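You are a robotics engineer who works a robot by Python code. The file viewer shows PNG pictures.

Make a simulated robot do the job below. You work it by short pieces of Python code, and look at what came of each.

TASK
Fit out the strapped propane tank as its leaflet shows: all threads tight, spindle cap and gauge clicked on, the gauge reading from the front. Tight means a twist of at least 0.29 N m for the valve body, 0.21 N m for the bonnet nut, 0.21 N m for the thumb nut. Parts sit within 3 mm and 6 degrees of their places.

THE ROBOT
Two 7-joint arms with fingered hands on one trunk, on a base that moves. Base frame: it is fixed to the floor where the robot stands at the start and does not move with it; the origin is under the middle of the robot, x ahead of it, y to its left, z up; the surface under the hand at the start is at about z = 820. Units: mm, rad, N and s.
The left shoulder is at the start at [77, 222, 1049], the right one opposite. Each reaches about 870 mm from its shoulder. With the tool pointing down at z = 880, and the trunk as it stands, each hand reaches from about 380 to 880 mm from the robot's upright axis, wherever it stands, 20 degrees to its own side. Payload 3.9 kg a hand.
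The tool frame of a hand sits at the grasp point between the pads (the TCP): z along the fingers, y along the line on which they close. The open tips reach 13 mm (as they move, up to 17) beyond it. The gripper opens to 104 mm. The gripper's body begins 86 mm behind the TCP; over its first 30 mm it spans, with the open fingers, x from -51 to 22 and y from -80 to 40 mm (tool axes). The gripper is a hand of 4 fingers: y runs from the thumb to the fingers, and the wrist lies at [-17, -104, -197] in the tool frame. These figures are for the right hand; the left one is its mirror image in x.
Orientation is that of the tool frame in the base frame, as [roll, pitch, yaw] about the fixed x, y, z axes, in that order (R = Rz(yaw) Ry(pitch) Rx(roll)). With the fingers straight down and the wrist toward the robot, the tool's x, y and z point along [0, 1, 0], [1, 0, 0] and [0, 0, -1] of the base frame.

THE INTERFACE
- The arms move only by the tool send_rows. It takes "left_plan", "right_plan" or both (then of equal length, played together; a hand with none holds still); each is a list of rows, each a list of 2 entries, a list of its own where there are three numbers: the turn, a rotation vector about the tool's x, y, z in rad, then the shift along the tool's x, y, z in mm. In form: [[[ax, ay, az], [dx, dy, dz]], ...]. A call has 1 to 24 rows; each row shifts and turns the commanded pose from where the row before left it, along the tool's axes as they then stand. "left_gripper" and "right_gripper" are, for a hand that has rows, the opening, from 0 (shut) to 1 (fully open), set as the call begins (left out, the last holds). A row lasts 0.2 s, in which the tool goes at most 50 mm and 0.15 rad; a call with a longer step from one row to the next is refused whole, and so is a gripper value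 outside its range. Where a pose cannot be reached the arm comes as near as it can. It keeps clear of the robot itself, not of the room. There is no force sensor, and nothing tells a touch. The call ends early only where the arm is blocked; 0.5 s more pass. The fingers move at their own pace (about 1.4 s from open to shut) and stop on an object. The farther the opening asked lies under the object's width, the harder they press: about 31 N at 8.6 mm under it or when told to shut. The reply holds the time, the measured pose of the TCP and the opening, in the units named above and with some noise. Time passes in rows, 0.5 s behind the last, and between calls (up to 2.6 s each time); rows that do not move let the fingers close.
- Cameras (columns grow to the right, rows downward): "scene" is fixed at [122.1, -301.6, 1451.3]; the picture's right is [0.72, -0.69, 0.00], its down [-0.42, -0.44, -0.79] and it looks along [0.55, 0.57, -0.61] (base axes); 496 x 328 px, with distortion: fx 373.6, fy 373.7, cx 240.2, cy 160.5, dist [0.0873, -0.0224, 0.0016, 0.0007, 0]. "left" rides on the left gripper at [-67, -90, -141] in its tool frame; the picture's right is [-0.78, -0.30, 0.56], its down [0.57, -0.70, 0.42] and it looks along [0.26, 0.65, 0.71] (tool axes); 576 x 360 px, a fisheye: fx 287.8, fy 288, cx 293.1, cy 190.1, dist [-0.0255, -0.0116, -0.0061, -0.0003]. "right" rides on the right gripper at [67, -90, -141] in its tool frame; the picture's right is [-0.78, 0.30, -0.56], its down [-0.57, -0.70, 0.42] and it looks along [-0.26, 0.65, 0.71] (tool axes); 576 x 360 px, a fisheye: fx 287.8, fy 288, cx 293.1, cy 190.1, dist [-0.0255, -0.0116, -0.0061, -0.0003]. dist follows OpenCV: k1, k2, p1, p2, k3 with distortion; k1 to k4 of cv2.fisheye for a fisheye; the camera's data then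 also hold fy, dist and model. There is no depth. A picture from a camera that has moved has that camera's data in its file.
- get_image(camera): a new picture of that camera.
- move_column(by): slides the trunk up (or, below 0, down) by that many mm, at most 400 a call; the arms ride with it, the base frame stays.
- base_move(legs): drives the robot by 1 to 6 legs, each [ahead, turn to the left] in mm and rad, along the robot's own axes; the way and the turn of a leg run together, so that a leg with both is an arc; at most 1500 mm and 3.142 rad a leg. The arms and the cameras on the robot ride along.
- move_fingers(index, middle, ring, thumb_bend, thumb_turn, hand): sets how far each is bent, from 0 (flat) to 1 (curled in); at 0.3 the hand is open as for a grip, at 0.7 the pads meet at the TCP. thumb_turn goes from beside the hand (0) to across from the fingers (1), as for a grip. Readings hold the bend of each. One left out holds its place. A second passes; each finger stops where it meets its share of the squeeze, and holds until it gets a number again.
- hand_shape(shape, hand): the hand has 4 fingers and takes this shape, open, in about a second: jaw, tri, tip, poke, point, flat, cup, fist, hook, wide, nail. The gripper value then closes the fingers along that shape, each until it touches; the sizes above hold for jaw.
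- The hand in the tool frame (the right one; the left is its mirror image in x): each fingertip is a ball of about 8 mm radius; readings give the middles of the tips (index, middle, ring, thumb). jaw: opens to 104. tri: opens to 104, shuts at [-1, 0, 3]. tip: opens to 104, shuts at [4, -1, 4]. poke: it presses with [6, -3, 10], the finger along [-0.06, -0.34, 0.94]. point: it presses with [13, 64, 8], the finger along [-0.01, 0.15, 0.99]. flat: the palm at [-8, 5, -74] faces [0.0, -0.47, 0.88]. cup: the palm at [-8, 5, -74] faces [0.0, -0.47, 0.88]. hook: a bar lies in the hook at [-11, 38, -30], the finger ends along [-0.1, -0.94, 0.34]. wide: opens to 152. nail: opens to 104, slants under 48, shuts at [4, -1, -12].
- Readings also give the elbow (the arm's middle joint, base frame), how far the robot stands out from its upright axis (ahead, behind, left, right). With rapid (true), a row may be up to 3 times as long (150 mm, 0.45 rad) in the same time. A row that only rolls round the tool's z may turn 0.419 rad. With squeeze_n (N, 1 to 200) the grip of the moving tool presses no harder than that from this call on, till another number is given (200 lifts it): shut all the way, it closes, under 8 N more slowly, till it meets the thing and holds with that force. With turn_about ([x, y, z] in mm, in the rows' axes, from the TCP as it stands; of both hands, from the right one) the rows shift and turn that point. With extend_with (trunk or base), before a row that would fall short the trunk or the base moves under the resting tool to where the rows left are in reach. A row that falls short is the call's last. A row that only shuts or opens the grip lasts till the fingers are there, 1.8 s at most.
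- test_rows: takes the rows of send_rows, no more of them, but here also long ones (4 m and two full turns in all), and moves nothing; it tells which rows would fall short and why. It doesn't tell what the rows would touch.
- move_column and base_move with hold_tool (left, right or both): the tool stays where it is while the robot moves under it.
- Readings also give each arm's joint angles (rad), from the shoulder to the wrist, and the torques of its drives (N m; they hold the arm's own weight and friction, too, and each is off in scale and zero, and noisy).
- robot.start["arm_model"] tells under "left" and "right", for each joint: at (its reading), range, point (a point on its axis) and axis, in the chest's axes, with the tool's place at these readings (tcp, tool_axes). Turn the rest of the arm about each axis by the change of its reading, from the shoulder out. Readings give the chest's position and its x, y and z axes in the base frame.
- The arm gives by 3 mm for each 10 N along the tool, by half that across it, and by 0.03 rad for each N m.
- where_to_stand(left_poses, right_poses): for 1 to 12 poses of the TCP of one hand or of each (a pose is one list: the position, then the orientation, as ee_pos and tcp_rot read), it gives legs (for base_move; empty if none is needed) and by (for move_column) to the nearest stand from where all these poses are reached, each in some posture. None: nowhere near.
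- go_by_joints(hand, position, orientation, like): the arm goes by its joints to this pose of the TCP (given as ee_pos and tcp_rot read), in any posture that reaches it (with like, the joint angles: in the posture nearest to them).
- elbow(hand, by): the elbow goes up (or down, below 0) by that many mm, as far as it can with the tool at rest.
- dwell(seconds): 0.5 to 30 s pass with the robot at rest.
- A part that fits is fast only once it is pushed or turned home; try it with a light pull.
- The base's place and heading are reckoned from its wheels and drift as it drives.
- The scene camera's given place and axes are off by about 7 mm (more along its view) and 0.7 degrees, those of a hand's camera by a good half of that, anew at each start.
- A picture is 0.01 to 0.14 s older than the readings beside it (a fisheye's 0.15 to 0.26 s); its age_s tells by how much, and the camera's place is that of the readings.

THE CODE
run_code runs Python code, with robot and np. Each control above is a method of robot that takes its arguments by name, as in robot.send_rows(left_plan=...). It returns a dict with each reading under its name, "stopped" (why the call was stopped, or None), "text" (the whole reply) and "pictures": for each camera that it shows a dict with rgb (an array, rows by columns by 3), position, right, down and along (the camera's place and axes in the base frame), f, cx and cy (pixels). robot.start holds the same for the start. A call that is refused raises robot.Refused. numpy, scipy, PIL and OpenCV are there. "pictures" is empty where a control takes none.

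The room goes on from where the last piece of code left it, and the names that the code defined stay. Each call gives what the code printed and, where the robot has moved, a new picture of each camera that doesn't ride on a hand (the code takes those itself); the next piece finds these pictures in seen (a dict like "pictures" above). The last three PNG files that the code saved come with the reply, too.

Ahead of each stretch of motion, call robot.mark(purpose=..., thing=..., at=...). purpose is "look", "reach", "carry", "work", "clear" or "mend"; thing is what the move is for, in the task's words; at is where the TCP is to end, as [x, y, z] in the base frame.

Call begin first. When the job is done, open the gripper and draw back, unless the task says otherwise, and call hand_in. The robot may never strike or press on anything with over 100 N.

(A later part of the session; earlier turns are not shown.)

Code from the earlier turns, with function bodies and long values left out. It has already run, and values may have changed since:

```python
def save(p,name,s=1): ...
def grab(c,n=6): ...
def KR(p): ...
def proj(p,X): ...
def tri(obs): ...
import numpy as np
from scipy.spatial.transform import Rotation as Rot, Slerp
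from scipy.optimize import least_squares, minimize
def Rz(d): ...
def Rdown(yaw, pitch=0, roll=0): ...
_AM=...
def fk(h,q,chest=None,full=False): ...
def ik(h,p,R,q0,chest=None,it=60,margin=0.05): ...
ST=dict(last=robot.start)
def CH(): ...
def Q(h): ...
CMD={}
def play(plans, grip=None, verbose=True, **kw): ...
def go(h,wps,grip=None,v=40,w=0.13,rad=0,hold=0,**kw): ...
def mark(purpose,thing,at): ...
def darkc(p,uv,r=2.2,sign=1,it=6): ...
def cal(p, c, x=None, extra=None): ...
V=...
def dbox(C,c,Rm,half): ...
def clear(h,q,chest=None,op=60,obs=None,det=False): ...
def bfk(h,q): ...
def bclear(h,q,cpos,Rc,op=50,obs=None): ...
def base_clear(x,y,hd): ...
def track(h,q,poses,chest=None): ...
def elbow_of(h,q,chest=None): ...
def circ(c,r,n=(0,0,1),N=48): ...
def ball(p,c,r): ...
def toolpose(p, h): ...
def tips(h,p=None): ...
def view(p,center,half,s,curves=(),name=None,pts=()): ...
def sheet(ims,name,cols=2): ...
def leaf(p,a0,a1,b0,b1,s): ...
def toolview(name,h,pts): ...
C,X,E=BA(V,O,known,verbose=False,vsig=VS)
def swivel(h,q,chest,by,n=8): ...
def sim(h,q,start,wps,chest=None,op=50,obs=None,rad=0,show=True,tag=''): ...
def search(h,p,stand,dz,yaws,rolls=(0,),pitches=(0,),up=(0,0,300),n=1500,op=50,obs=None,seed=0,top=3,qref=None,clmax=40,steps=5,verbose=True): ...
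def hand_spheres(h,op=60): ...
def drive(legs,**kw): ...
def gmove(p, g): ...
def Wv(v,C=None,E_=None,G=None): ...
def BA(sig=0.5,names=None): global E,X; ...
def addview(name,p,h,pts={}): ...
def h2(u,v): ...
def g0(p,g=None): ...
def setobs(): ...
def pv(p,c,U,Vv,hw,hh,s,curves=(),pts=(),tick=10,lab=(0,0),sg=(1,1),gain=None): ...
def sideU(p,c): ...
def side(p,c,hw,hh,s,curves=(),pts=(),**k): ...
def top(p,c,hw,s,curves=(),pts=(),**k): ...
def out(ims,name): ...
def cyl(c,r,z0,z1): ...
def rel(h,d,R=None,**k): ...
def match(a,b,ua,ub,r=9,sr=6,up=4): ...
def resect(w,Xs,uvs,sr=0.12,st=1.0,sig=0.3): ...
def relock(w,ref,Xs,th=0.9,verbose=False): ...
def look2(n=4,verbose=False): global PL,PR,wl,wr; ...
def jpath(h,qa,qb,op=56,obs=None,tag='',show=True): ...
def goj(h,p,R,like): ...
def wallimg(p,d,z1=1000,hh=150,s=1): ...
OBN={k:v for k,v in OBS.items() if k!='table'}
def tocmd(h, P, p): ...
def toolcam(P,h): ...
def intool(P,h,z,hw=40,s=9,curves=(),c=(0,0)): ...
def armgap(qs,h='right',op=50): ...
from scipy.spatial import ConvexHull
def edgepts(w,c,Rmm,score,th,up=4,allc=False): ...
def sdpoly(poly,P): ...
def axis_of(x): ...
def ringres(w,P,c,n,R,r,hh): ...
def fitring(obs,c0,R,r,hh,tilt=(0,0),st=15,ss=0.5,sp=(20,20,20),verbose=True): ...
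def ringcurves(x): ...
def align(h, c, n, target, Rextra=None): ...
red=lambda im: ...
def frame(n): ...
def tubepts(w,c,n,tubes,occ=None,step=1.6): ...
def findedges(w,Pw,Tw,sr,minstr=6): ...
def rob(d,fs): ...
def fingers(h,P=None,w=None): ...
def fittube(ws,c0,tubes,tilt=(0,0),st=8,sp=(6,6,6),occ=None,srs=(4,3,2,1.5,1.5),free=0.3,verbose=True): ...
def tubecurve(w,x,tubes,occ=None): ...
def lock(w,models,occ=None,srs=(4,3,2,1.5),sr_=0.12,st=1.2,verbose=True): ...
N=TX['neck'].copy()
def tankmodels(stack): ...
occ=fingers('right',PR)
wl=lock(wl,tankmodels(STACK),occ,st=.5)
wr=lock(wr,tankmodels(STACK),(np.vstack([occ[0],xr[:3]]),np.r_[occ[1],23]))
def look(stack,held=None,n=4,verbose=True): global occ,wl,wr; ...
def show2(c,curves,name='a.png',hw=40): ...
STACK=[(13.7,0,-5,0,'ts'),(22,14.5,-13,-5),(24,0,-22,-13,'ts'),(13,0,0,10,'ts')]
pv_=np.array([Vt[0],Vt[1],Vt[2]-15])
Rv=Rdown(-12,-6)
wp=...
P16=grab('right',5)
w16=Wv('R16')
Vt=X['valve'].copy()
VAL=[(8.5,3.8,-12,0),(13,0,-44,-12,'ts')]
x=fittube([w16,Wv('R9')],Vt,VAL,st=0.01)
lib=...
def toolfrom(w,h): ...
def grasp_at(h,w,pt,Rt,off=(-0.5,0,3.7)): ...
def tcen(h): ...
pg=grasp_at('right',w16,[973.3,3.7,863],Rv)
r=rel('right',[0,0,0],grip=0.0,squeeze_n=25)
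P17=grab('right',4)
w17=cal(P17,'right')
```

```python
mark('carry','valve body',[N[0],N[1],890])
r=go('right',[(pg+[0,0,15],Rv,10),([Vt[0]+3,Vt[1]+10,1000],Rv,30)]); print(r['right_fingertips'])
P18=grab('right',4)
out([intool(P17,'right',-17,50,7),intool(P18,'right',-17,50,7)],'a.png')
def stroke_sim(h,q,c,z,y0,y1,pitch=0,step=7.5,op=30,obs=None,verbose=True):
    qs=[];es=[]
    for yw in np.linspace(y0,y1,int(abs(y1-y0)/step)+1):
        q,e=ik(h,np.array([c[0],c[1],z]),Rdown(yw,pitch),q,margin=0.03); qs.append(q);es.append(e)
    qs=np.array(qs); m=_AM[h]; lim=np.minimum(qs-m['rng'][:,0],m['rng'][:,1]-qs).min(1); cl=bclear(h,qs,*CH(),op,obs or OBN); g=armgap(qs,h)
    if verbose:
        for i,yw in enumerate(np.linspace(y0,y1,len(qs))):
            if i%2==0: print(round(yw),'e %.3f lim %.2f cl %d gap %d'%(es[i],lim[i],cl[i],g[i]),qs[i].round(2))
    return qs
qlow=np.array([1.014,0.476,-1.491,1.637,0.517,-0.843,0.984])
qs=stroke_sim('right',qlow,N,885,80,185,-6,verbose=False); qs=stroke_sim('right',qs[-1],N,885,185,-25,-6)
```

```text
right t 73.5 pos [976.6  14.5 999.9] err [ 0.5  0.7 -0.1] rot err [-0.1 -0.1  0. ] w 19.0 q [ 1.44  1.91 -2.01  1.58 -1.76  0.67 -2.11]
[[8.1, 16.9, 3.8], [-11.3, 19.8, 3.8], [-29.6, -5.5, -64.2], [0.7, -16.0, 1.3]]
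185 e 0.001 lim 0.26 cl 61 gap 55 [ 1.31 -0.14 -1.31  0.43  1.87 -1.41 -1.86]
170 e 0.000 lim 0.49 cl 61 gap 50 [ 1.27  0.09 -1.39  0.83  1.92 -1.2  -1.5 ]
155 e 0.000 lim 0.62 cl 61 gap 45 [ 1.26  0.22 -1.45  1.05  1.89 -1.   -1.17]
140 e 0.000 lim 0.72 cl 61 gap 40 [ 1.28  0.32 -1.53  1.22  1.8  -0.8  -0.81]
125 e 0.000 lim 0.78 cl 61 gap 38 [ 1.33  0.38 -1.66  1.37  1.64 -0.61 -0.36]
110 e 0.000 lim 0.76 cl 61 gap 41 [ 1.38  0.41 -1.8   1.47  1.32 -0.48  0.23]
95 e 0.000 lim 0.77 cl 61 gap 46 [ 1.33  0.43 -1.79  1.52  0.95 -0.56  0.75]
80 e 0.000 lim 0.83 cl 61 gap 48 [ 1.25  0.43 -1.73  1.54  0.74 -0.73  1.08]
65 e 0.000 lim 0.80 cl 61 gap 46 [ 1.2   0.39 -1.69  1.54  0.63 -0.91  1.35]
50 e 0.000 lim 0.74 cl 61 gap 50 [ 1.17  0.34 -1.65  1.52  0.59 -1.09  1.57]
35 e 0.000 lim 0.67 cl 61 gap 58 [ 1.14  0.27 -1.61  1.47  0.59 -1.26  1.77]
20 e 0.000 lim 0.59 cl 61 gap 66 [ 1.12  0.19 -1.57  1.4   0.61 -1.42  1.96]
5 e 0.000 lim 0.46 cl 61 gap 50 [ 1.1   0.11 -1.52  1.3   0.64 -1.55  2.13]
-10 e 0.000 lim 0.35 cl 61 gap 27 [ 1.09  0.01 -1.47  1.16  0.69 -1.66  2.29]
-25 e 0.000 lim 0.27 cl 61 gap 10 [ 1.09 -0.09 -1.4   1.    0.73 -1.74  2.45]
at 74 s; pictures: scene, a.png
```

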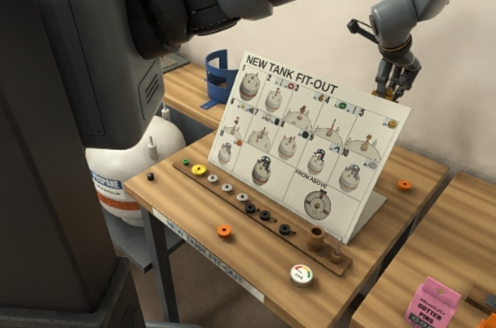

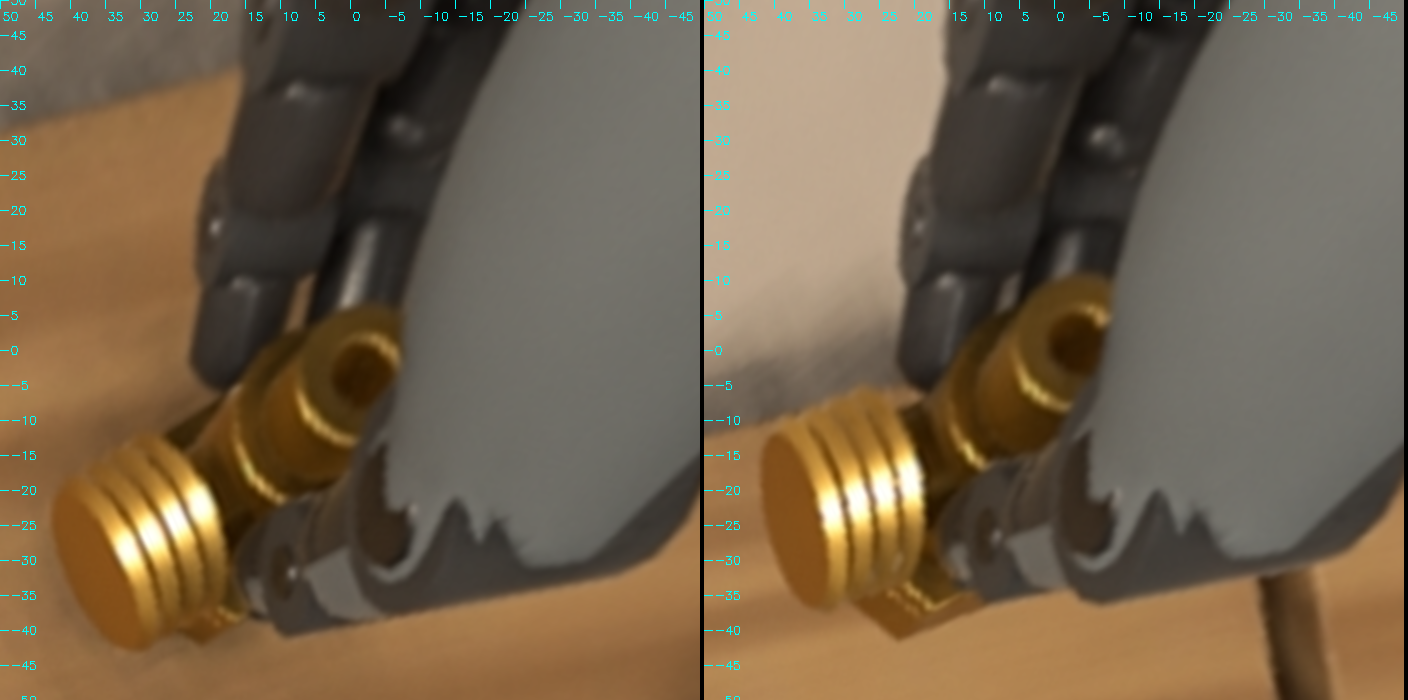

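```python
def jfull(qa,qb,tag):
    qs=np.array([qa+(qb-qa)*t for t in np.linspace(0,1,30)]); jpath('right',qa,qb,obs=OBN,tag=tag); p,R,_,_=bfk('right',qs); ch=CH()
    tip=(p+R@np.array([0,0,50.]))@ch[1].T+ch[0]; print('     gap %d'%armgap(qs).min(),'foot clear',round(min(dbox(tip,*o).min() for o in OBN.values())))
for mid,y in [([900,250,1130],0),([830,420,1130],15),([740,520,1100],40),([660,580,1050],65)]:
    q1,s1=sim('right',Q('right'),CMD['right'],[([950,130,1130],Rv)]+([([830,420,1130],Rdown(15))] if mid[0]<800 else [])+[(mid,Rdown(y))],rad=1,show=False)
    for pe in ([N[0],N[1],1000],[640,580,1050]):
        qe,e=ik('right',np.array(pe,float),Rdown(172,-6),qs[2]); jfull(q1,qe,str(mid)+str(np.round(pe)))
```

```text
[900, 250, 1130][ 603.  615. 1000.] clear 53 at 2 {'leaf': (53, 32)} dev 403 sink 0 tilt 116
     gap 65 foot clear 55
[900, 250, 1130][ 640  580 1050] clear 54 at 2 {'leaf': (55, 32)} dev 393 sink 0 tilt 118
     gap 125 foot clear 53
[830, 420, 1130][ 603.  615. 1000.] clear 93 at 0 {} dev 379 sink 0 tilt 117
     gap 60 foot clear 108
[830, 420, 1130][ 640  580 1050] clear 93 at 0 {} dev 376 sink 0 tilt 118
     gap 118 foot clear 108
[740, 520, 1100][ 603.  615. 1000.] clear 156 at 26 {} dev 362 sink 0 tilt 116
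     gap 57 foot clear 140
[740, 520, 1100][ 640  580 1050] clear 157 at 26 {} dev 365 sink 0 tilt 118
     gap 116 foot clear 137
[660, 580, 1050][ 603.  615. 1000.] clear 158 at 25 {} dev 346 sink 0 tilt 114
     gap 54 foot clear 140
[660, 580, 1050][ 640  580 1050] clear 156 at 26 {} dev 356 sink 0 tilt 116
     gap 101 foot clear 136
at 74 s; pictures: none, as the robot has not moved
```

```python
wp=[([950,130,1140],Rv),([830,420,1150],Rdown(20,-3)),([650,590,1040],Rdown(60)),([N[0],N[1],960],Rdown(72)),([N[0],N[1],915],None,15)]
q1,s1=sim('right',Q('right'),CMD['right'],wp,obs=OBN,rad=1.5); print(armgap(q1))
r=go('right',wp,v=35,rad=1.5,hold=1); print(r['right_fingertips'])
look(STACK,[([N[0],N[1],880],26),([N[0],N[1],905],30)])
out([side(wl,N+[0,0,45],55,65,6,[tubecurve(wl,N,STACK)],tick=5),view(wr,N+[0,0,50],65,6,[tubecurve(wr,N,STACK)])],'a.png')
```

```text
err 0.000 lim 0.58(j3) clear 43 at 1/26 {'wall': (44, 22)} q [ 1.47  0.44 -1.73  1.4  -2.18  0.67 -2.06] elb [ 702.  246. 1298.] dq 0.11
[49.3383903]
right t 80.6 pos [602.9 613.1 912.9] err [ 0.1 -1.7 -2.1] rot err [-0.2 -0.   0. ] w 18.4 q [ 1.49  0.44 -1.74  1.4  -2.17  0.66 -2.05]
[[7.2, 15.2, 3.5], [-10.7, 19.2, 2.9], [-30.1, -4.6, -64.7], [-1.7, -16.2, 2.7]]
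lock [-0.    0.01 -0.01  0.1   0.06 -0.06] inl 475/744
lock [-0.08 -0.04 -0.02  0.39  0.7  -0.05] inl 246/527
at 81 s; pictures: scene, a.png
```

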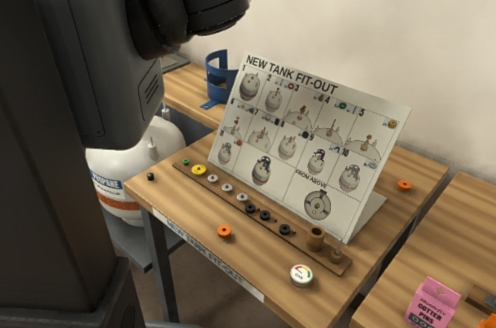

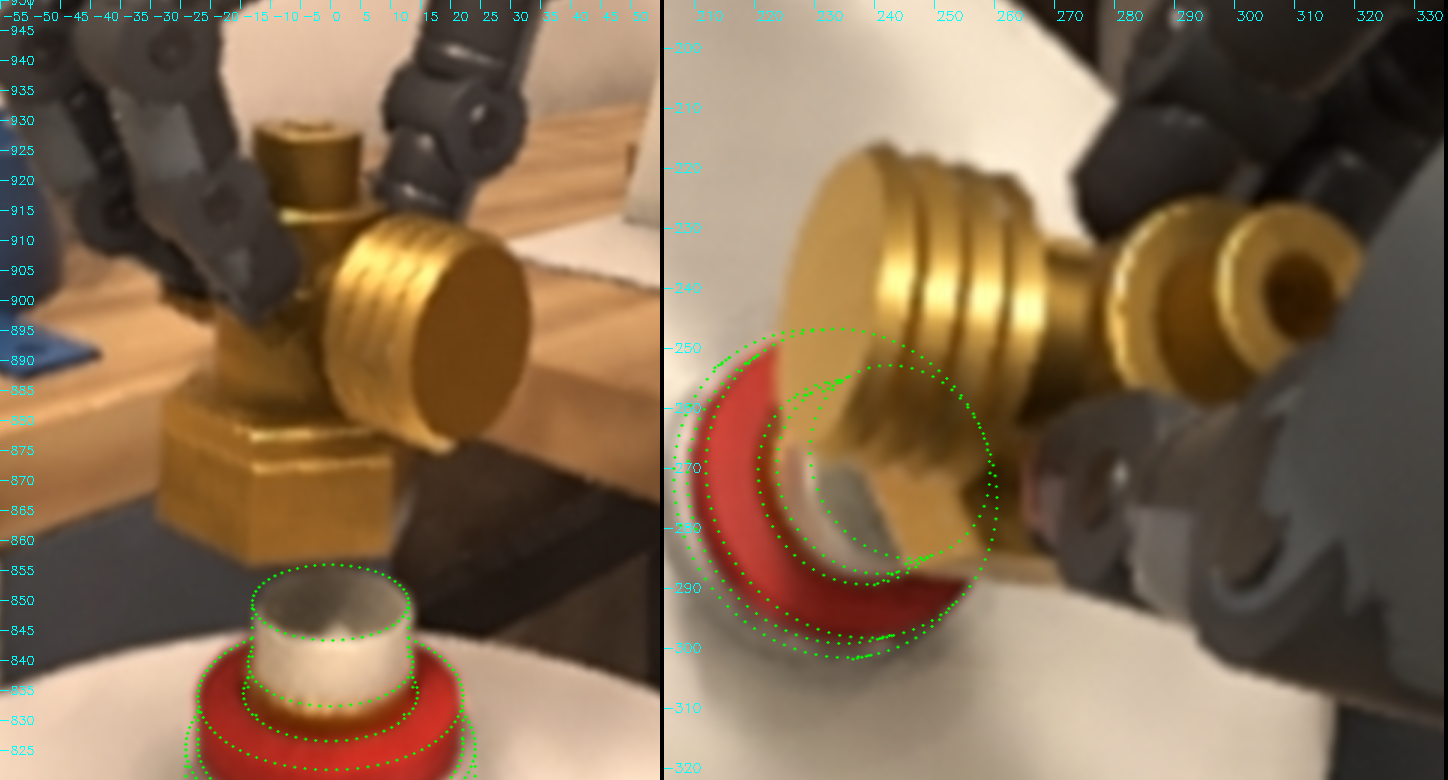

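```python
lib=r'''
# solids: ('c',R,r,z0,z1,flags,Rloc,tloc) or ('p',poly(n,2),z0,z1,flags)
def hexp(Rc,a=0): t=np.radians(a+60*np.arange(6)); return np.c_[Rc*np.cos(t),Rc*np.sin(t)]
def modelpts(w,c,F,model,occ=None,step=1.6):
    cam=(w['position']-c)@F; P=[];T=[]
    for s in model:
        if s[0]=='c':
            _,R,r,z0,z1,fl=s[:6]; Rl,tl=(s[6],np.array(s[7],float)) if len(s)>6 else (np.eye(3),np.zeros(3)); cl=(cam-tl)@Rl; p=[];t_=[]
            for rr,z in ([(R,z1),(r,z1)] if 't' in fl else [])+([(R,z0),(r,z0)] if 'b' in fl else []):
                if rr<=0: continue
                t=np.linspace(0,2*np.pi,max(12,int(6.28*rr/step)),endpoint=False); p.append(np.c_[rr*np.cos(t),rr*np.sin(t),0*t+z]);t_.append(np.c_[-np.sin(t),np.cos(t),0*t])
            if 's' in fl:
                a=np.arctan2(cl[1],cl[0]); b=np.arccos(min(1,R/np.hypot(cl[0],cl[1]))); zz=np.arange(z0+1,z1-0.9,step)
                for s_ in (-1,1): p.append(np.c_[0*zz+R*np.cos(a+s_*b),0*zz+R*np.sin(a+s_*b),zz]);t_.append(np.tile([0,0,1.],(len(zz),1)))
            if p: P.append(np.vstack(p)@Rl.T+tl);T.append(np.vstack(t_)@Rl.T)
        else:
            _,po,z0,z1,fl=s
            for i in range(len(po)):
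                a,b=po[i],po[(i+1)%len(po)]; L_=np.linalg.norm(b-a); t=np.arange(1.5,L_-1.4,step)[:,None]/L_
                for z in ([z1] if 't' in fl else [])+([z0] if 'b' in fl else []): P.append(np.c_[a+(b-a)*t,0*t+z]);T.append(np.tile(np.r_[(b-a)/L_,0],(len(t),1)))
                if 's' in fl: zz=np.arange(z0+1.5,z1-1.4,step); P.append(np.c_[0*zz+a[0],0*zz+a[1],zz]);T.append(np.tile([0,0,1.],(len(zz),1)))
    P=np.vstack(P);T=np.vstack(T); d=cam-P; d/=np.linalg.norm(d,axis=1)[:,None]
    Y=P[:,None]+d[:,None]*np.r_[np.arange(.5,20,.5),np.arange(20,100,1.5)][:,None]; vis=np.ones(len(P),bool)
    for s in model:
        if s[0]=='c':
            _,R,r,z0,z1,fl=s[:6]; Z=(Y-np.array(s[7],float))@s[6] if len(s)>6 else Y; rho=np.hypot(Z[...,0],Z[...,1])
            vis&=~((rho<R-.15)&(rho>r+.15 if r>0 else True)&(Z[...,2]>z0+.1)&(Z[...,2]<z1-.1)).any(1)
        else:
            eq=ConvexHull(s[1]).equations; vis&=~(((Y[...,:2]@eq[:,:2].T+eq[:,2]).max(-1)<-.1)&(Y[...,2]>s[2]+.1)&(Y[...,2]<s[3]-.1)).any(1)
    if occ is not None:
        Pw=c+P@F.T; dw=d@F.T
        for cc,rr in zip(*occ):
            t=np.maximum(((cc-Pw)*dw).sum(1),0); vis&=np.linalg.norm(Pw+dw*t[:,None]-cc,axis=1)>rr
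    return P[vis],T[vis]
def poseF(x):
    n=axis_of(x[3:5]); ax=np.cross([0,0,1.],n); return Rot.from_rotvec(ax/(np.linalg.norm(ax)+1e-12)*np.arcsin(np.linalg.norm(ax))).as_matrix()@Rz(x[5])
def fitmodel(ws,x0,model,sg=(6,6,6,8,8,20),occ=None,srs=(4,3,2,1.5,1.5),verbose=True,score=False):
    x0=np.array(x0,float); x=x0.copy(); sg=np.array(sg,float)
    for sr in srs:
        D=[]
        for w in ws:
            F=poseF(x); P,T=modelpts(w,x[:3],F,model,occ); D.append((w,P)+findedges(w,x[:3]+P@F.T,T@F.T,sr))
        res=lambda x:[((proj(w,x[:3]+P@poseF(x).T)-u)*nn).sum(1) for w,P,u,nn,wt in D]
        x=least_squares(lambda x:np.concatenate([(x-x0)/sg]+[rob(d,sr/3)*a[4] for d,a in zip(res(x),D)]),x,max_nfev=15).x
    inl=[(int(((np.abs(d)<.6)&(a[4]>0)).sum()),len(d)) for d,a in zip(res(x),D)]
    if verbose: print('fit c',x[:3].round(2),'tilt',x[3:5].round(1),'yaw %.1f'%x[5],inl)
    return (x,sum(((np.abs(d)<.6)*a[4]).sum() for d,a in zip(res(x),D))) if score else x
def mcurve(w,x,model,occ=None): F=poseF(x); return np.array(x[:3])+modelpts(w,np.array(x[:3],float),F,model,occ)[0]@F.T
RX=np.array([[0,0,1],[0,1,0],[-1,0,0.]])
def VALM(Rh=22.5,a=0,zo=-29,Ro=16.5): # origin: middle of the foot's underside; x toward the outlet
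    return [('c',8.8,4,51,64,'ts'),('c',13.5,0,21,51,'ts'),('p',hexp(Rh,a),0,16,'tbs'),('p',hexp(Rh-1.5,a),16,21,'t'),('c',Ro,0,19,38,'ts',RX,[0,0,64+zo]),('c',10,0,0,19,'',RX,[0,0,64+zo])]
'''
open('lib20.py','w').write(lib); exec(lib)
def sidept(w,c,u,z): return proj(w,np.array([c[0],c[1],z])+sideU(w,c)*u)[0]
top_,r_=tri([(wl,sidept(wl,N,-3.8,928.8)),(wr,(311,241.5))]); print(top_,r_)
oe,r_=tri([(wl,sidept(wl,N,23.5,893)),(wr,(233,242))]); print(oe,r_,oe-top_)
hv,r_=tri([(wl,sidept(wl,N,10.3,857.5)),(wr,(246,286.5))]); print(hv,r_)
yaw0=np.degrees(np.arctan2(*(oe-top_)[[1,0]])); print(yaw0)
best=[]
for a in (0,30):
  for Rh in (21,22.5,24):
    x,s=fitmodel([wl,wr],[top_[0]+2,top_[1]+2,top_[2]-64,-2,-2,yaw0],VALM(Rh,a),occ=occ,score=True); best.append((s,a,Rh,x))
s,a,Rh,xv=max(best,key=lambda b:b[0]); print([(round(b[0]),b[1],b[2]) for b in best]); VM=VALM(Rh,a)
out([side(wl,N+[0,0,45],55,65,6,[mcurve(wl,xv,VM,occ)],tick=5),view(wr,N+[0,0,50],65,6,[mcurve(wr,xv,VM,occ)])],'a.png')
```

```text
[607.75588071 615.54932448 928.38699537] [[-0.1, 0.0], [-0.2, 0.1]]
[571.72647466 614.21727289 899.88737104] [[-0.0, 0.0], [-0.0, 0.0]] [-36.02940605  -1.33205159 -28.49962433]
[603.78703937 599.85273788 852.89396176] [[-0.5, 0.1], [-0.6, 0.2]]
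-177.8826687063191
fit c [608.8  616.12 863.32] tilt [-0.3  0.9] yaw -176.5 [(151, 286), (90, 191)]
fit c [609.53 617.45 864.  ] tilt [-1.2 -0.6] yaw -176.2 [(178, 295), (101, 195)]
fit c [611.54 616.53 864.45] tilt [-3.1 -0. ] yaw -177.5 [(162, 302), (90, 204)]
fit c [608.81 618.11 863.73] tilt [-0.5 -1.2] yaw -175.5 [(124, 295), (83, 182)]
fit c [608.61 619.21 863.82] tilt [-0.4 -2.4] yaw -174.8 [(136, 305), (90, 189)]
fit c [609.14 618.14 864.23] tilt [-1.1 -1.5] yaw -175.6 [(135, 312), (91, 200)]
[(199, 0, 21), (237, 0, 22.5), (214, 0, 24), (167, 30, 21), (181, 30, 22.5), (184, 30, 24)]
at 81 s; pictures: a.png
```

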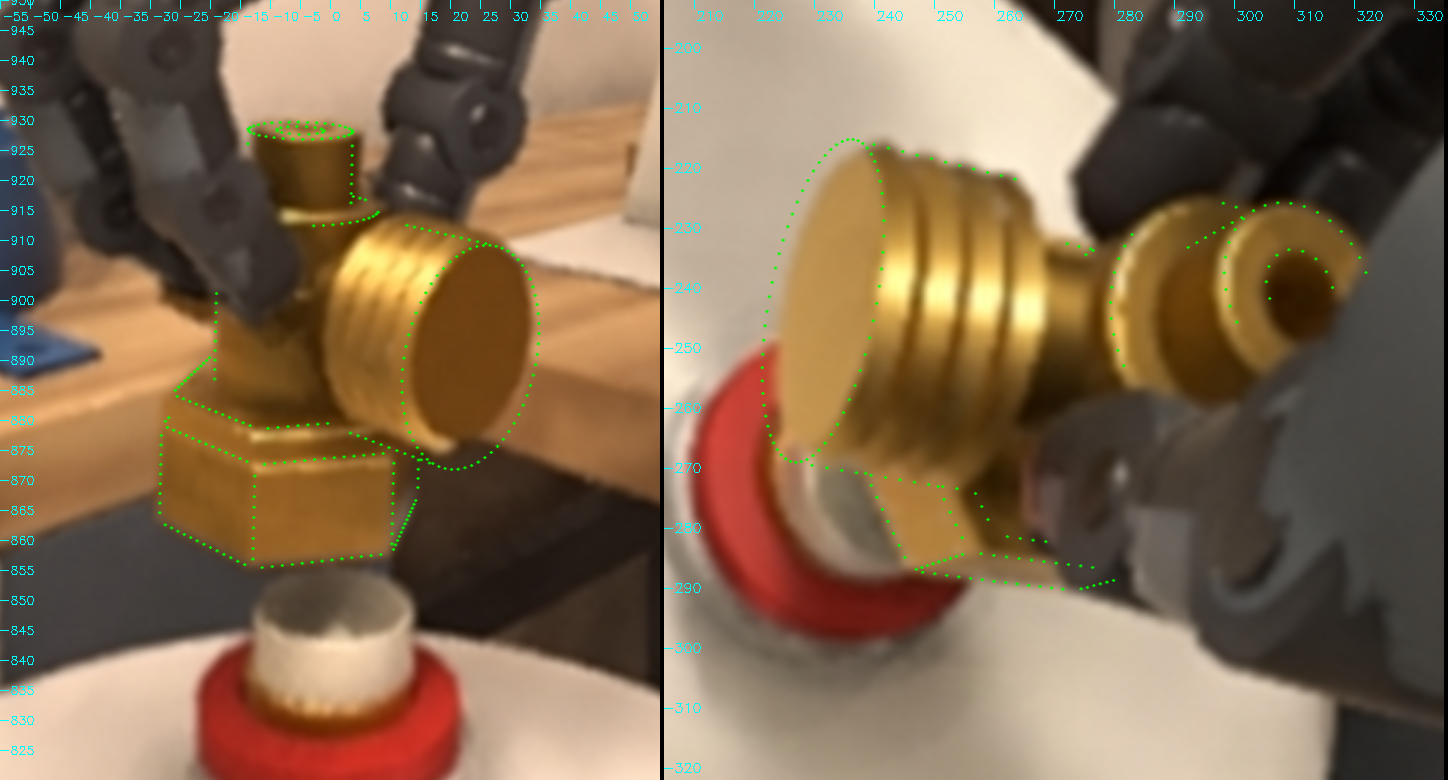

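```python
def VALM(Rh=22,zo=-29,Ro=15,Lo=37,H=64,hx=16,Rb=13):
    return [('c',8.8,4,H-13,H,'ts'),('c',Rb,0,21,H-13,'ts'),('p',hexp(Rh),0,hx,'tbs'),('p',hexp(Rh-1.5),hx,21,'t'),('c',Ro,0,19,Lo,'t',RX,[0,0,H+zo]),('c',10,0,0,19,'',RX,[0,0,H+zo])]
par=dict(Rh=22,zo=-29,Ro=15,Lo=37,H=64,hx=16,Rb=13)
xv,sb=fitmodel([wl,wr],xv,VALM(**par),occ=occ,score=True)
for rep_ in range(2):
    for k,d in dict(Ro=.5,Lo=.7,zo=.7,Rh=.4,H=.7,hx=.7,Rb=.4).items():
        for s_ in (1,-1):
            p2=dict(par); p2[k]+=s_*d; x,s=fitmodel([wl,wr],xv,VALM(**p2),occ=occ,score=True,verbose=False,srs=(2,1.5,1.5))
            if s>sb: par,sb,xv=p2,s,x; break
print(par,sb); VM=VALM(**par); xv=fitmodel([wl,wr],xv,VM,occ=occ,srs=(2,1.5,1.5))
out([side(wl,N+[0,0,45],55,65,6,[mcurve(wl,xv,VM,occ)],tick=5),view(wr,N+[0,0,50],65,6,[mcurve(wr,xv,VM,occ)])],'a.png')
```

```text
fit c [609.42 616.91 863.85] tilt [-1.2 -0.1] yaw -176.7 [(141, 267), (103, 170)]
{'Rh': 22.799999999999997, 'zo': -28.3, 'Ro': 15.5, 'Lo': 37, 'H': 64.7, 'hx': 16.7, 'Rb': 13.4} 262.98337
fit c [609.9  617.64 863.81] tilt [-2.2 -1.5] yaw -176.4 [(194, 278), (110, 173)]
at 81 s; pictures: a.png
```

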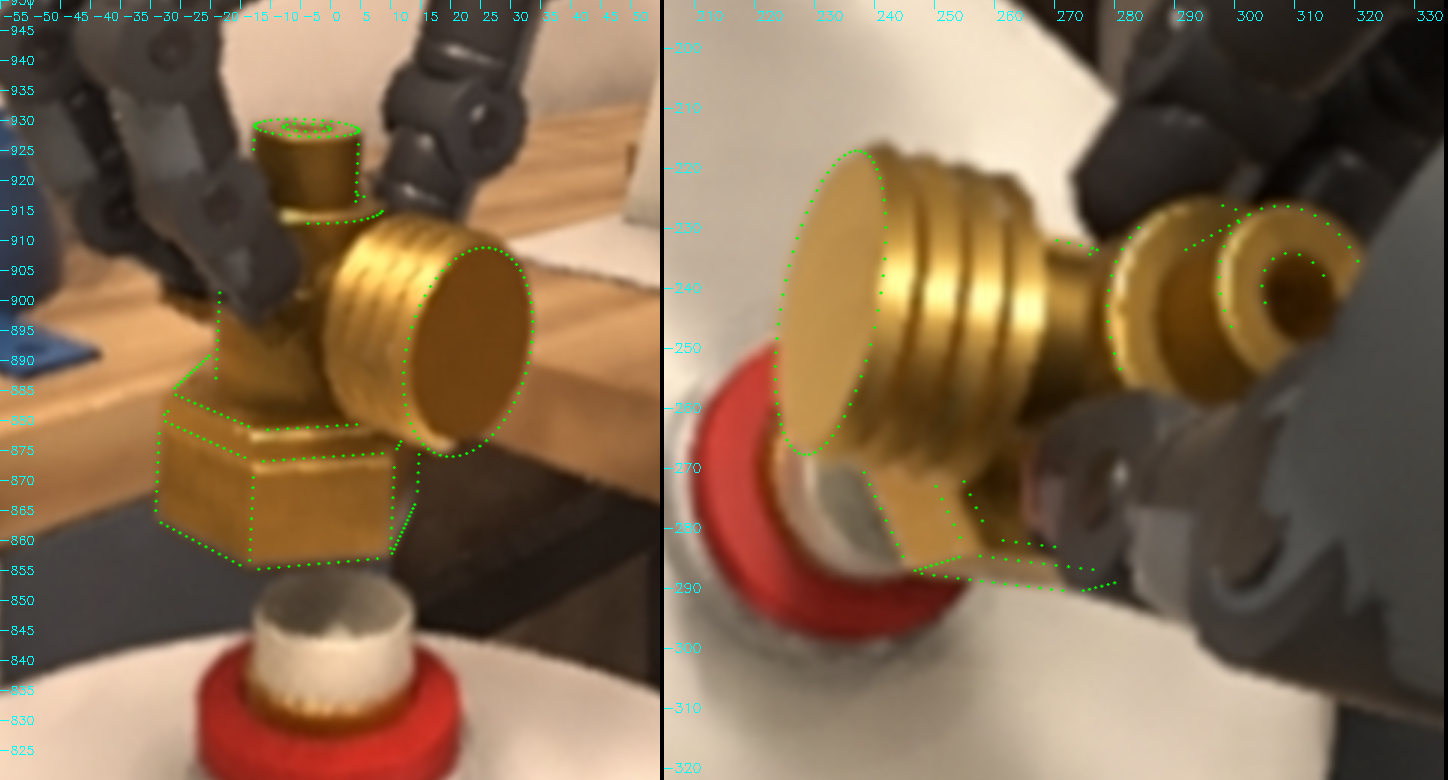

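```python
p,R=align('right',xv[:3],axis_of(xv[3:5]),[N[0],N[1],853.5])
r=go('right',[(p+[0,0,5],R),(p,R)],v=5,w=0.05,hold=1); print(r['right_fingertips'])
look(STACK,[([N[0],N[1],864],24),([N[0]-22,N[1],888],26)])
xv=fitmodel([wl,wr],[N[0],N[1],853.5,0,0,xv[5]],VM,occ=occ,srs=(3,2,1.5,1.5))
def showv():
    out([side(wl,N+[0,0,30],55,60,6,[mcurve(wl,xv,VM,occ),tubecurve(wl,N,STACK)],tick=5),view(wr,xv[:3]+[0,0,25],60,6,[mcurve(wr,xv,VM,occ),tubecurve(wr,N,STACK)])],'a.png')
showv()
```

```text
right t 81.8 pos [598.6 612.7 904. ] err [ 0.9 -0.5 -1. ] rot err [-0.1  0.1 -0. ] w 18.4 q [ 1.47  0.42 -1.75  1.36 -2.09  0.63 -2.12]
[[7.2, 15.2, 3.5], [-10.7, 19.2, 2.9], [-30.1, -4.6, -64.7], [-1.7, -16.2, 2.7]]
lock [0.01 0.01 0.02 0.23 0.05 0.03] inl 415/694
lock [ 0.05 -0.02 -0.02  0.25 -0.9   0.41] inl 178/416
fit c [602.11 615.88 854.39] tilt [-0.5 -0.1] yaw -176.7 [(166, 280), (111, 167)]
at 82 s; pictures: scene, a.png
```

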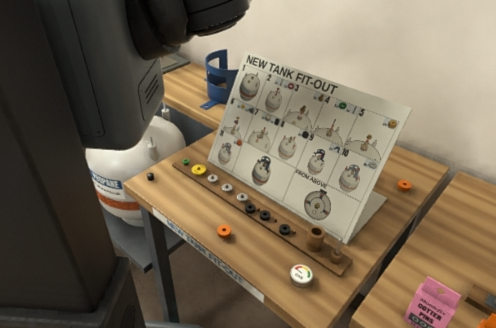

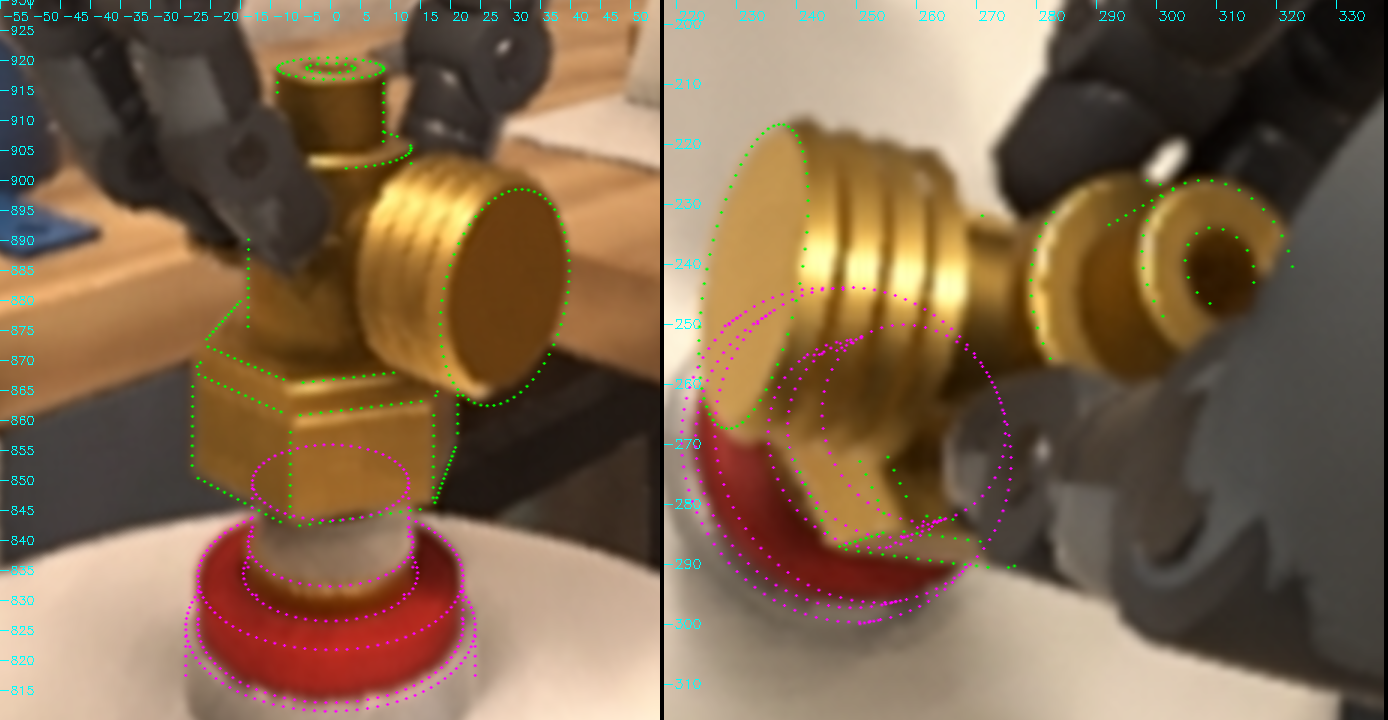

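```python
print(ST['last']['right_joint torques'])
p0=CMD['right'][0]
r=go('right',[(p0+[.5,-.8,-3],None,4),(p0+[.5,-.8,-16.5],None,4)],hold=1); print(r['right_fingertips'],r['right_joint torques'])
STACK2=[(22,14.5,-13,-5),(24,0,-22,-13,'ts')]
look(STACK2,[([N[0],N[1],849],22),([N[0]-22,N[1],873],26)])
xv=fitmodel([wl,wr],[N[0],N[1],839,0,0,xv[5]],VM,occ=occ,srs=(3,2,1.5,1.5)); showv()
```

```text
[15.99, 3.78, 10.18, -0.76, 0.18, -0.83, 0.14]
right t 83.4 pos [598.4 613.5 889. ] err [0.2 1.1 0.5] rot err [-0.1  0.2 -0. ] w 18.5 q [ 1.44  0.39 -1.76  1.32 -2.11  0.61 -2.11]
[[7.2, 15.2, 3.5], [-10.7, 19.2, 2.9], [-30.1, -4.6, -64.7], [1.5, -16.5, 2.8]] [13.92, 2.45, 8.55, -0.3, 0.46, -0.72, 0.06]
lock [-0.03  0.02 -0.03  0.34  0.12 -0.  ] inl 360/605
lock [-0.03 -0.03  0.06 -0.66 -0.76  0.13] inl 181/398
fit c [603.23 614.41 838.44] tilt [-0.5  0.8] yaw -179.5 [(200, 272), (112, 177)]
at 83 s; pictures: scene, a.png
```

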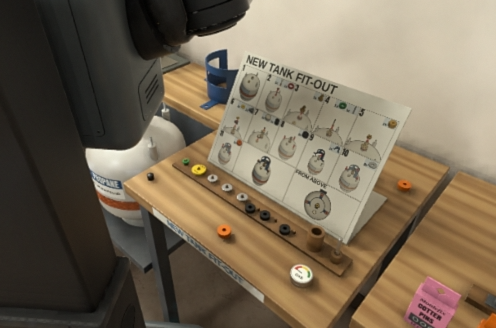

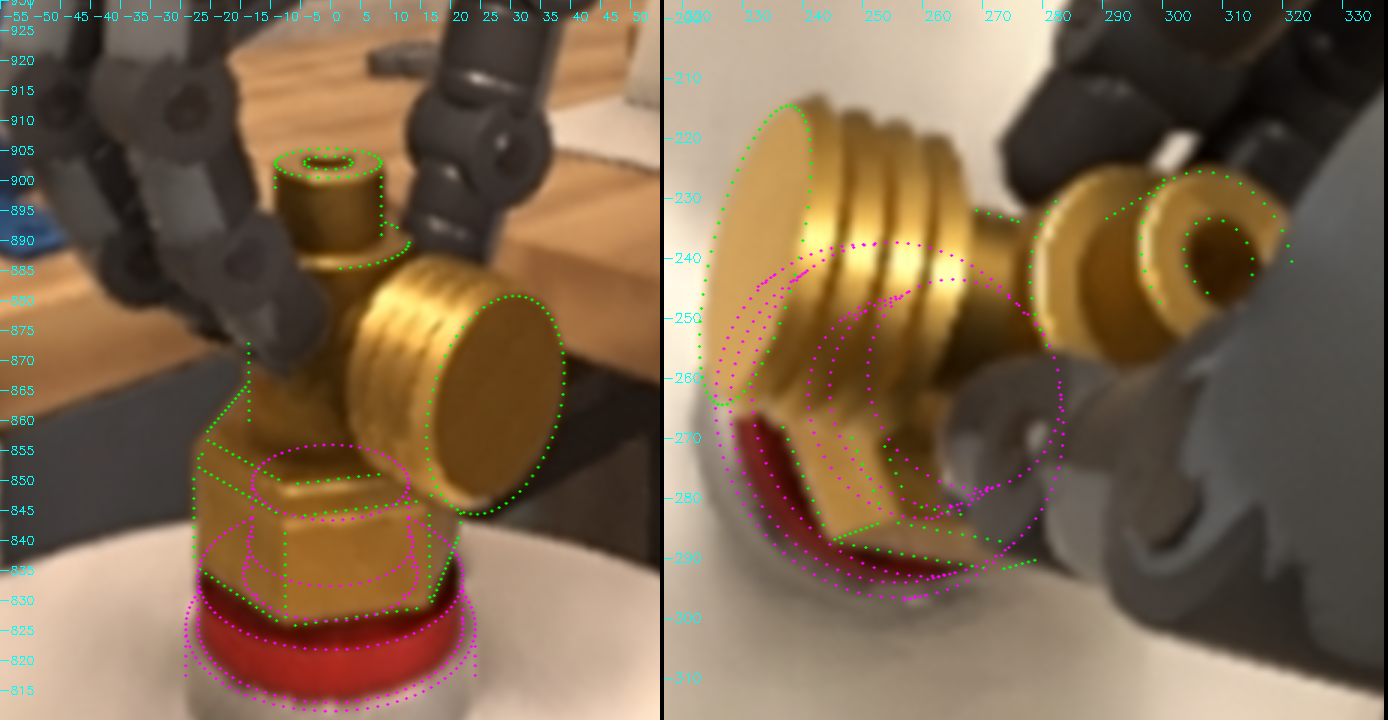

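```python
lib=r'''
def arc(p,R,c,deg,dz=0,w=8.0,ease=True):
    n=max(1,int(np.ceil(abs(deg)/w+(1 if ease and abs(deg)>2.5*w else 0)))); sp=np.ones(n)
    if ease and abs(deg)>2.5*w: sp[0]=sp[-1]=0.5
    ts=np.cumsum(sp)/sp.sum(); c=np.array([c[0],c[1],0.])
    return [(Rz(deg*t)@(p-c)+c+[0,0,dz*t],Rz(deg*t)@R) for t in ts]
def twist(h,c,deg,dz=0,w=8.0,hold=0,grip=None,**kw):
    ps=arc(*CMD[h],c,deg,dz,w); return play({h:ps+[ps[-1]]*hold},{h:grip},**kw)
def yaw_of(R): return np.degrees(np.arctan2(R[1,1],R[0,1]))
def axis_cmd(h,w,c): return np.array(c,float)+CMD[h][0]-toolfrom(w,h)[0]
'''
open('lib21.py','w').write(lib); exec(lib)
AX=axis_cmd('right',wr,N); print(AX-N,yaw_of(CMD['right'][1]))
tr=track('right',Q('right'),arc(*CMD['right'],AX,-72,-1)); qs_=np.array([a for a,e in tr]); print(max(e for a,e in tr),armgap(qs_).round(),qs_[-1].round(2))
mark('work','valve body',CMD['right'][0])
r=twist('right',AX,-72,-1.0,hold=1); print(r['right_fingertips'],r['right_joint torques'])
look(STACK2,[([N[0],N[1],849],22),([N[0],N[1]+20,873],26)])
xv=fitmodel([wl,wr],[N[0],N[1],838,0,0,xv[5]-70],VM,occ=occ,srs=(4,3,2,1.5,1.5)); showv()
```

```text
[ 0.17260672 -0.83430011 -0.71451468] 72.0307436844929
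0.00020740683385131052 [50. 50. 51. 54. 57. 61. 66. 71. 57. 50.] [ 1.37  0.04 -1.58  0.98 -2.24  1.43 -1.09]
right t 85.8 pos [599.5 618.1 888.9] err [-0.5  0.1  1.4] rot err [-0.2  0.2  0.2] w 18.5 q [ 1.39  0.04 -1.6   0.98 -2.21  1.42 -1.09]
[[7.2, 15.2, 3.5], [-10.7, 19.2, 2.9], [-30.1, -4.6, -64.7], [-0.9, -15.5, 2.8]] [12.18, 1.72, 6.37, -0.06, 0.27, 0.21, 0.07]
lock [-0.05  0.02 -0.04  0.38  0.15  0.1 ] inl 377/608
lock [ 0.01  0.01 -0.03 -0.65 -0.3   0.28] inl 219/533
fit c [603.25 613.64 837.37] tilt [0.8 0.5] yaw -247.9 [(164, 244), (98, 177)]
at 86 s; pictures: scene, a.png
```

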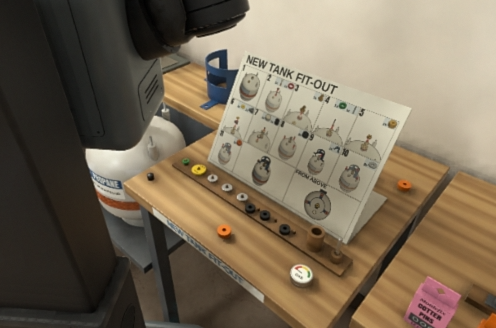

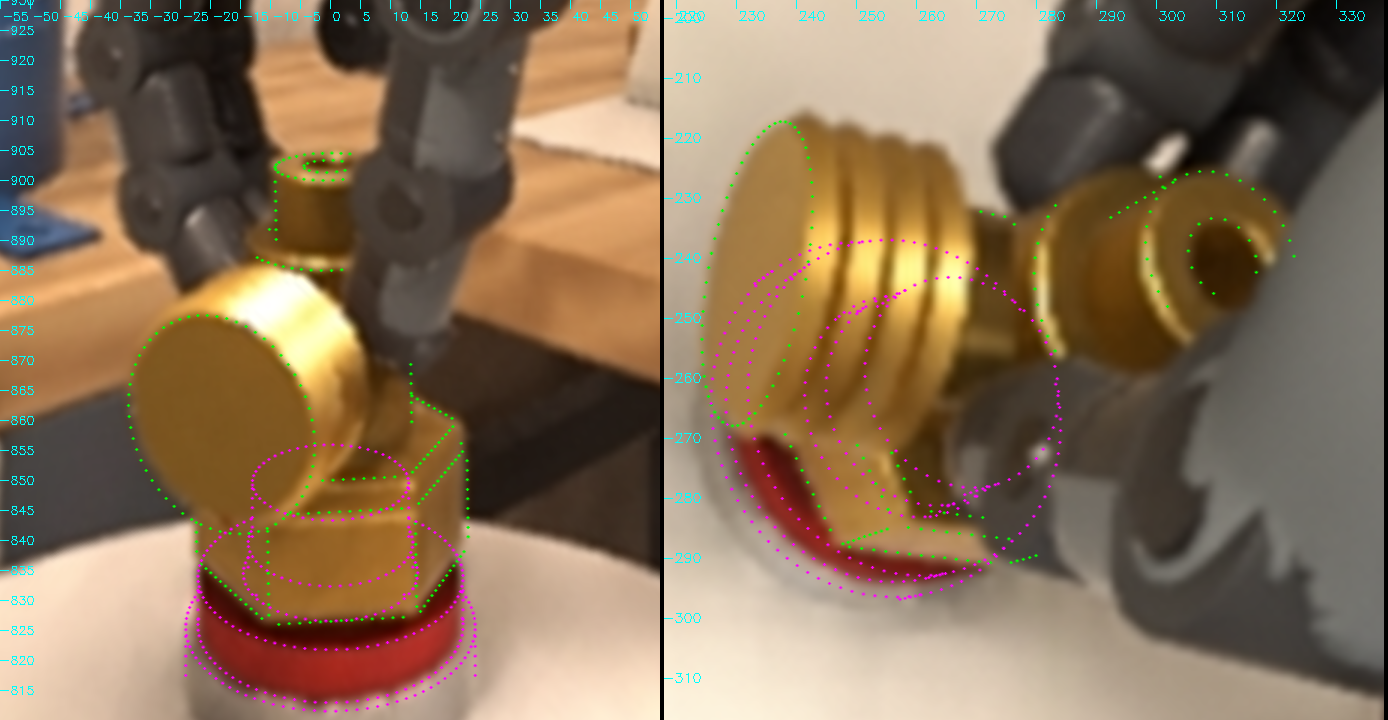

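```python
q0_=track('right',Q('right'),arc(*CMD['right'],AX,-12,0))[-1][0]; s0_=arc(*CMD['right'],AX,-12,0)[-1]; print(armgap(q0_))
resj=[]
for pa,ya,pia in [([N[0],N[1],990],y_,0) for y_ in (0,30,60,80)]+[([640,570,1020],y_,0) for y_ in (0,30,60,80)]:
    q1,s1=sim('right',q0_,s0_,[(s0_[0]+[0,0,60],None),(pa,Rdown(ya,pia))],show=False)
    for pe,ye in [(pa,y_) for y_ in (40,60,80,100,120)]:
        qe,e=ik('right',np.array(pe,float),Rdown(ye),qlow); cl,dev=jpath('right',q1,qe,obs=OBN,show=False)
        qs_=np.array([q1+(qe-q1)*t for t in np.linspace(0,1,30)]); p_=bfk('right',qs_)[0][:,2]
        resj.append((round(dev),round(cl),round(armgap(qs_).min()),round(p_[0]-p_.min()),np.round(pa).tolist(),ya,ye,round(np.abs(qe-q1).max(),1)))
for a in sorted(resj)[:14]: print(a)
```

```text
[27.93591514]
(250, 111, 41, 0, [603.0, 615.0, 990.0], 80, 100, np.float64(3.0))
(252, 128, 103, 0, [640, 570, 1020], 80, 100, np.float64(3.0))
(256, 94, 42, 0, [603.0, 615.0, 990.0], 80, 80, np.float64(3.3))
(257, 104, 101, 0, [640, 570, 1020], 80, 80, np.float64(3.4))
(260, 111, 40, 0, [603.0, 615.0, 990.0], 60, 100, np.float64(3.2))
(263, 128, 103, 0, [640, 570, 1020], 60, 100, np.float64(3.2))
(264, 140, 41, 0, [603.0, 615.0, 990.0], 80, 120, np.float64(3.5))
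(267, 94, 40, 0, [603.0, 615.0, 990.0], 60, 80, np.float64(2.8))
(269, 104, 104, 0, [640, 570, 1020], 60, 80, np.float64(2.9))
(270, 82, 45, 0, [603.0, 615.0, 990.0], 80, 60, np.float64(3.7))
(270, 86, 98, 0, [640, 570, 1020], 80, 60, np.float64(3.7))
(271, 150, 104, 0, [640, 570, 1020], 80, 120, np.float64(3.5))
(272, 111, 36, 6, [603.0, 615.0, 990.0], 30, 100, np.float64(3.2))
(274, 140, 36, 0, [603.0, 615.0, 990.0], 60, 120, np.float64(3.7))
at 86 s; pictures: none, as the robot has not moved
```

```python
resj=[]
for pa,ya in [([630,590,990],y_) for y_ in (10,40,70)]:
    q1,s1=sim('right',q0_,s0_,[(s0_[0]+[0,0,60],None),(pa,Rdown(ya))],show=False)
    for ye in (100,130,160,182):
        pe=np.array([N[0],N[1],975.]); qe,e=ik('right',pe,Rdown(ye),qs[np.argmin(np.abs(np.linspace(185,-25,len(qs))-ye))])
        qm=(q1+qe)/2; a=jpath('right',q1,qm,obs=OBN,show=False); b=jpath('right',qm,qe,obs=OBN,show=False)
        qs_=np.array([q1+(qe-q1)*t for t in np.linspace(0,1,30)]); p_=bfk('right',qs_)[0][:,2]
        print(ya,ye,np.round(a),np.round(b),round(armgap(qs_).min()),'sink',round(min(p_[0],p_[-1])-p_.min()),fk('right',qm)[0].round(),np.abs(qe-q1).max().round(1))
```

```text
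10 100 [142.  84.] [133.  82.] 27 sink 0 [ 418.  673. 1113.] 3.2
10 130 [147. 139.] [131. 140.] 22 sink 0 [ 453.  742. 1211.] 3.9
10 160 [150. 179.] [130. 177.] 31 sink 0 [ 528.  812. 1261.] 4.2
10 182 [152. 197.] [139. 193.] 22 sink 5 [ 571.  852. 1278.] 4.2
40 100 [152.  87.] [133.  76.] 31 sink 0 [ 445.  675. 1129.] 3.2
40 130 [155. 137.] [131. 132.] 31 sink 0 [ 488.  738. 1216.] 4.0
40 160 [156. 173.] [130. 172.] 39 sink 1 [ 565.  800. 1265.] 4.2
40 182 [162. 188.] [135. 189.] 44 sink 4 [ 609.  837. 1286.] 4.2
70 100 [150.  83.] [133.  66.] 34 sink 0 [ 508.  697. 1151.] 3.1
70 130 [149. 122.] [131. 118.] 38 sink 0 [ 564.  748. 1220.] 3.8
70 160 [148. 154.] [130. 156.] 47 sink 2 [ 646.  794. 1261.] 4.1
70 182 [159. 168.] [121. 171.] 52 sink 4 [ 692.  822. 1281.] 4.1
at 86 s; pictures: none, as the robot has not moved
```

```python
r=twist('right',AX,-12,-0.1,w=6)
mark('clear','valve body',[630,590,990])
r=rel('right',[0,0,0],grip=0.5)
r=go('right',[(CMD['right'][0]+[0,0,50],None,22),([630,590,990],Rdown(70))],rad=1)
pe=np.array([N[0],N[1],975.]); qe,e=ik('right',pe,Rdown(100),qlow); qm=(Q('right')+qe)/2; pm,Rm=fk('right',qm)
mark('reach','valve body',[N[0],N[1],884])
try:
    r=goj('right',pm,Rm,qm); r=goj('right',pe,Rdown(100),qe)
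except robot.Refused as e: print('refused',e)
look(STACK2,[([N[0],N[1],849],22),([N[0],N[1]+20,873],26)])
xv=fitmodel([wl,wr],[N[0],N[1],837.5,0,0,xv[5]-12],VM,occ=occ,srs=(4,3,2,1.5,1.5)); showv()
```

```text
right t 86.5 pos [600.4 617.8 888.6] err [-0.5 -0.7  1.2] rot err [-0.2  0.2 -0.1] w 18.5 q [ 1.35 -0.05 -1.52  0.83 -2.24  1.53 -1.  ]
right t 87.8 pos [597.4 619.4 886.2] err [-3.5  0.9 -1.2] rot err [-0.2  0.3  0. ] w 50.4 q [ 1.34 -0.05 -1.52  0.82 -2.24  1.52 -1.  ]
right t 91.3 pos [630.5 590.4 990.6] err [0.5 0.4 0.6] rot err [0.1 0.3 0.3] w 51.7 q [ 1.52  0.65 -1.62  1.59 -2.09  0.77 -2.15]
right t 93.7 pos [ 521.   708.7 1185.8] err [-0.1 -0.5 -0.2] rot err [ 0.  -0.1 -0.1] w 51.7 q [ 1.38  0.63 -1.56  1.67 -0.58  0.04 -0.79]
{}
right t 96.2 pos [603.6 614.5 974.6] err [ 0.8 -0.3 -0.4] rot err [ 0.2  0.1 -0.1] w 51.7 q [ 1.21  0.6  -1.46  1.75  0.97 -0.74  0.5 ]
{}
lock [-0.04  0.03 -0.03  0.27  0.08  0.09] inl 358/607
lock [-0.16  0.02  0.07  0.02 -0.16 -2.51] inl 216/592
fit c [603.23 614.47 838.17] tilt [-0.5  0.7] yaw -262.1 [(219, 312), (171, 354)]
at 96 s; pictures: scene, a.png
```

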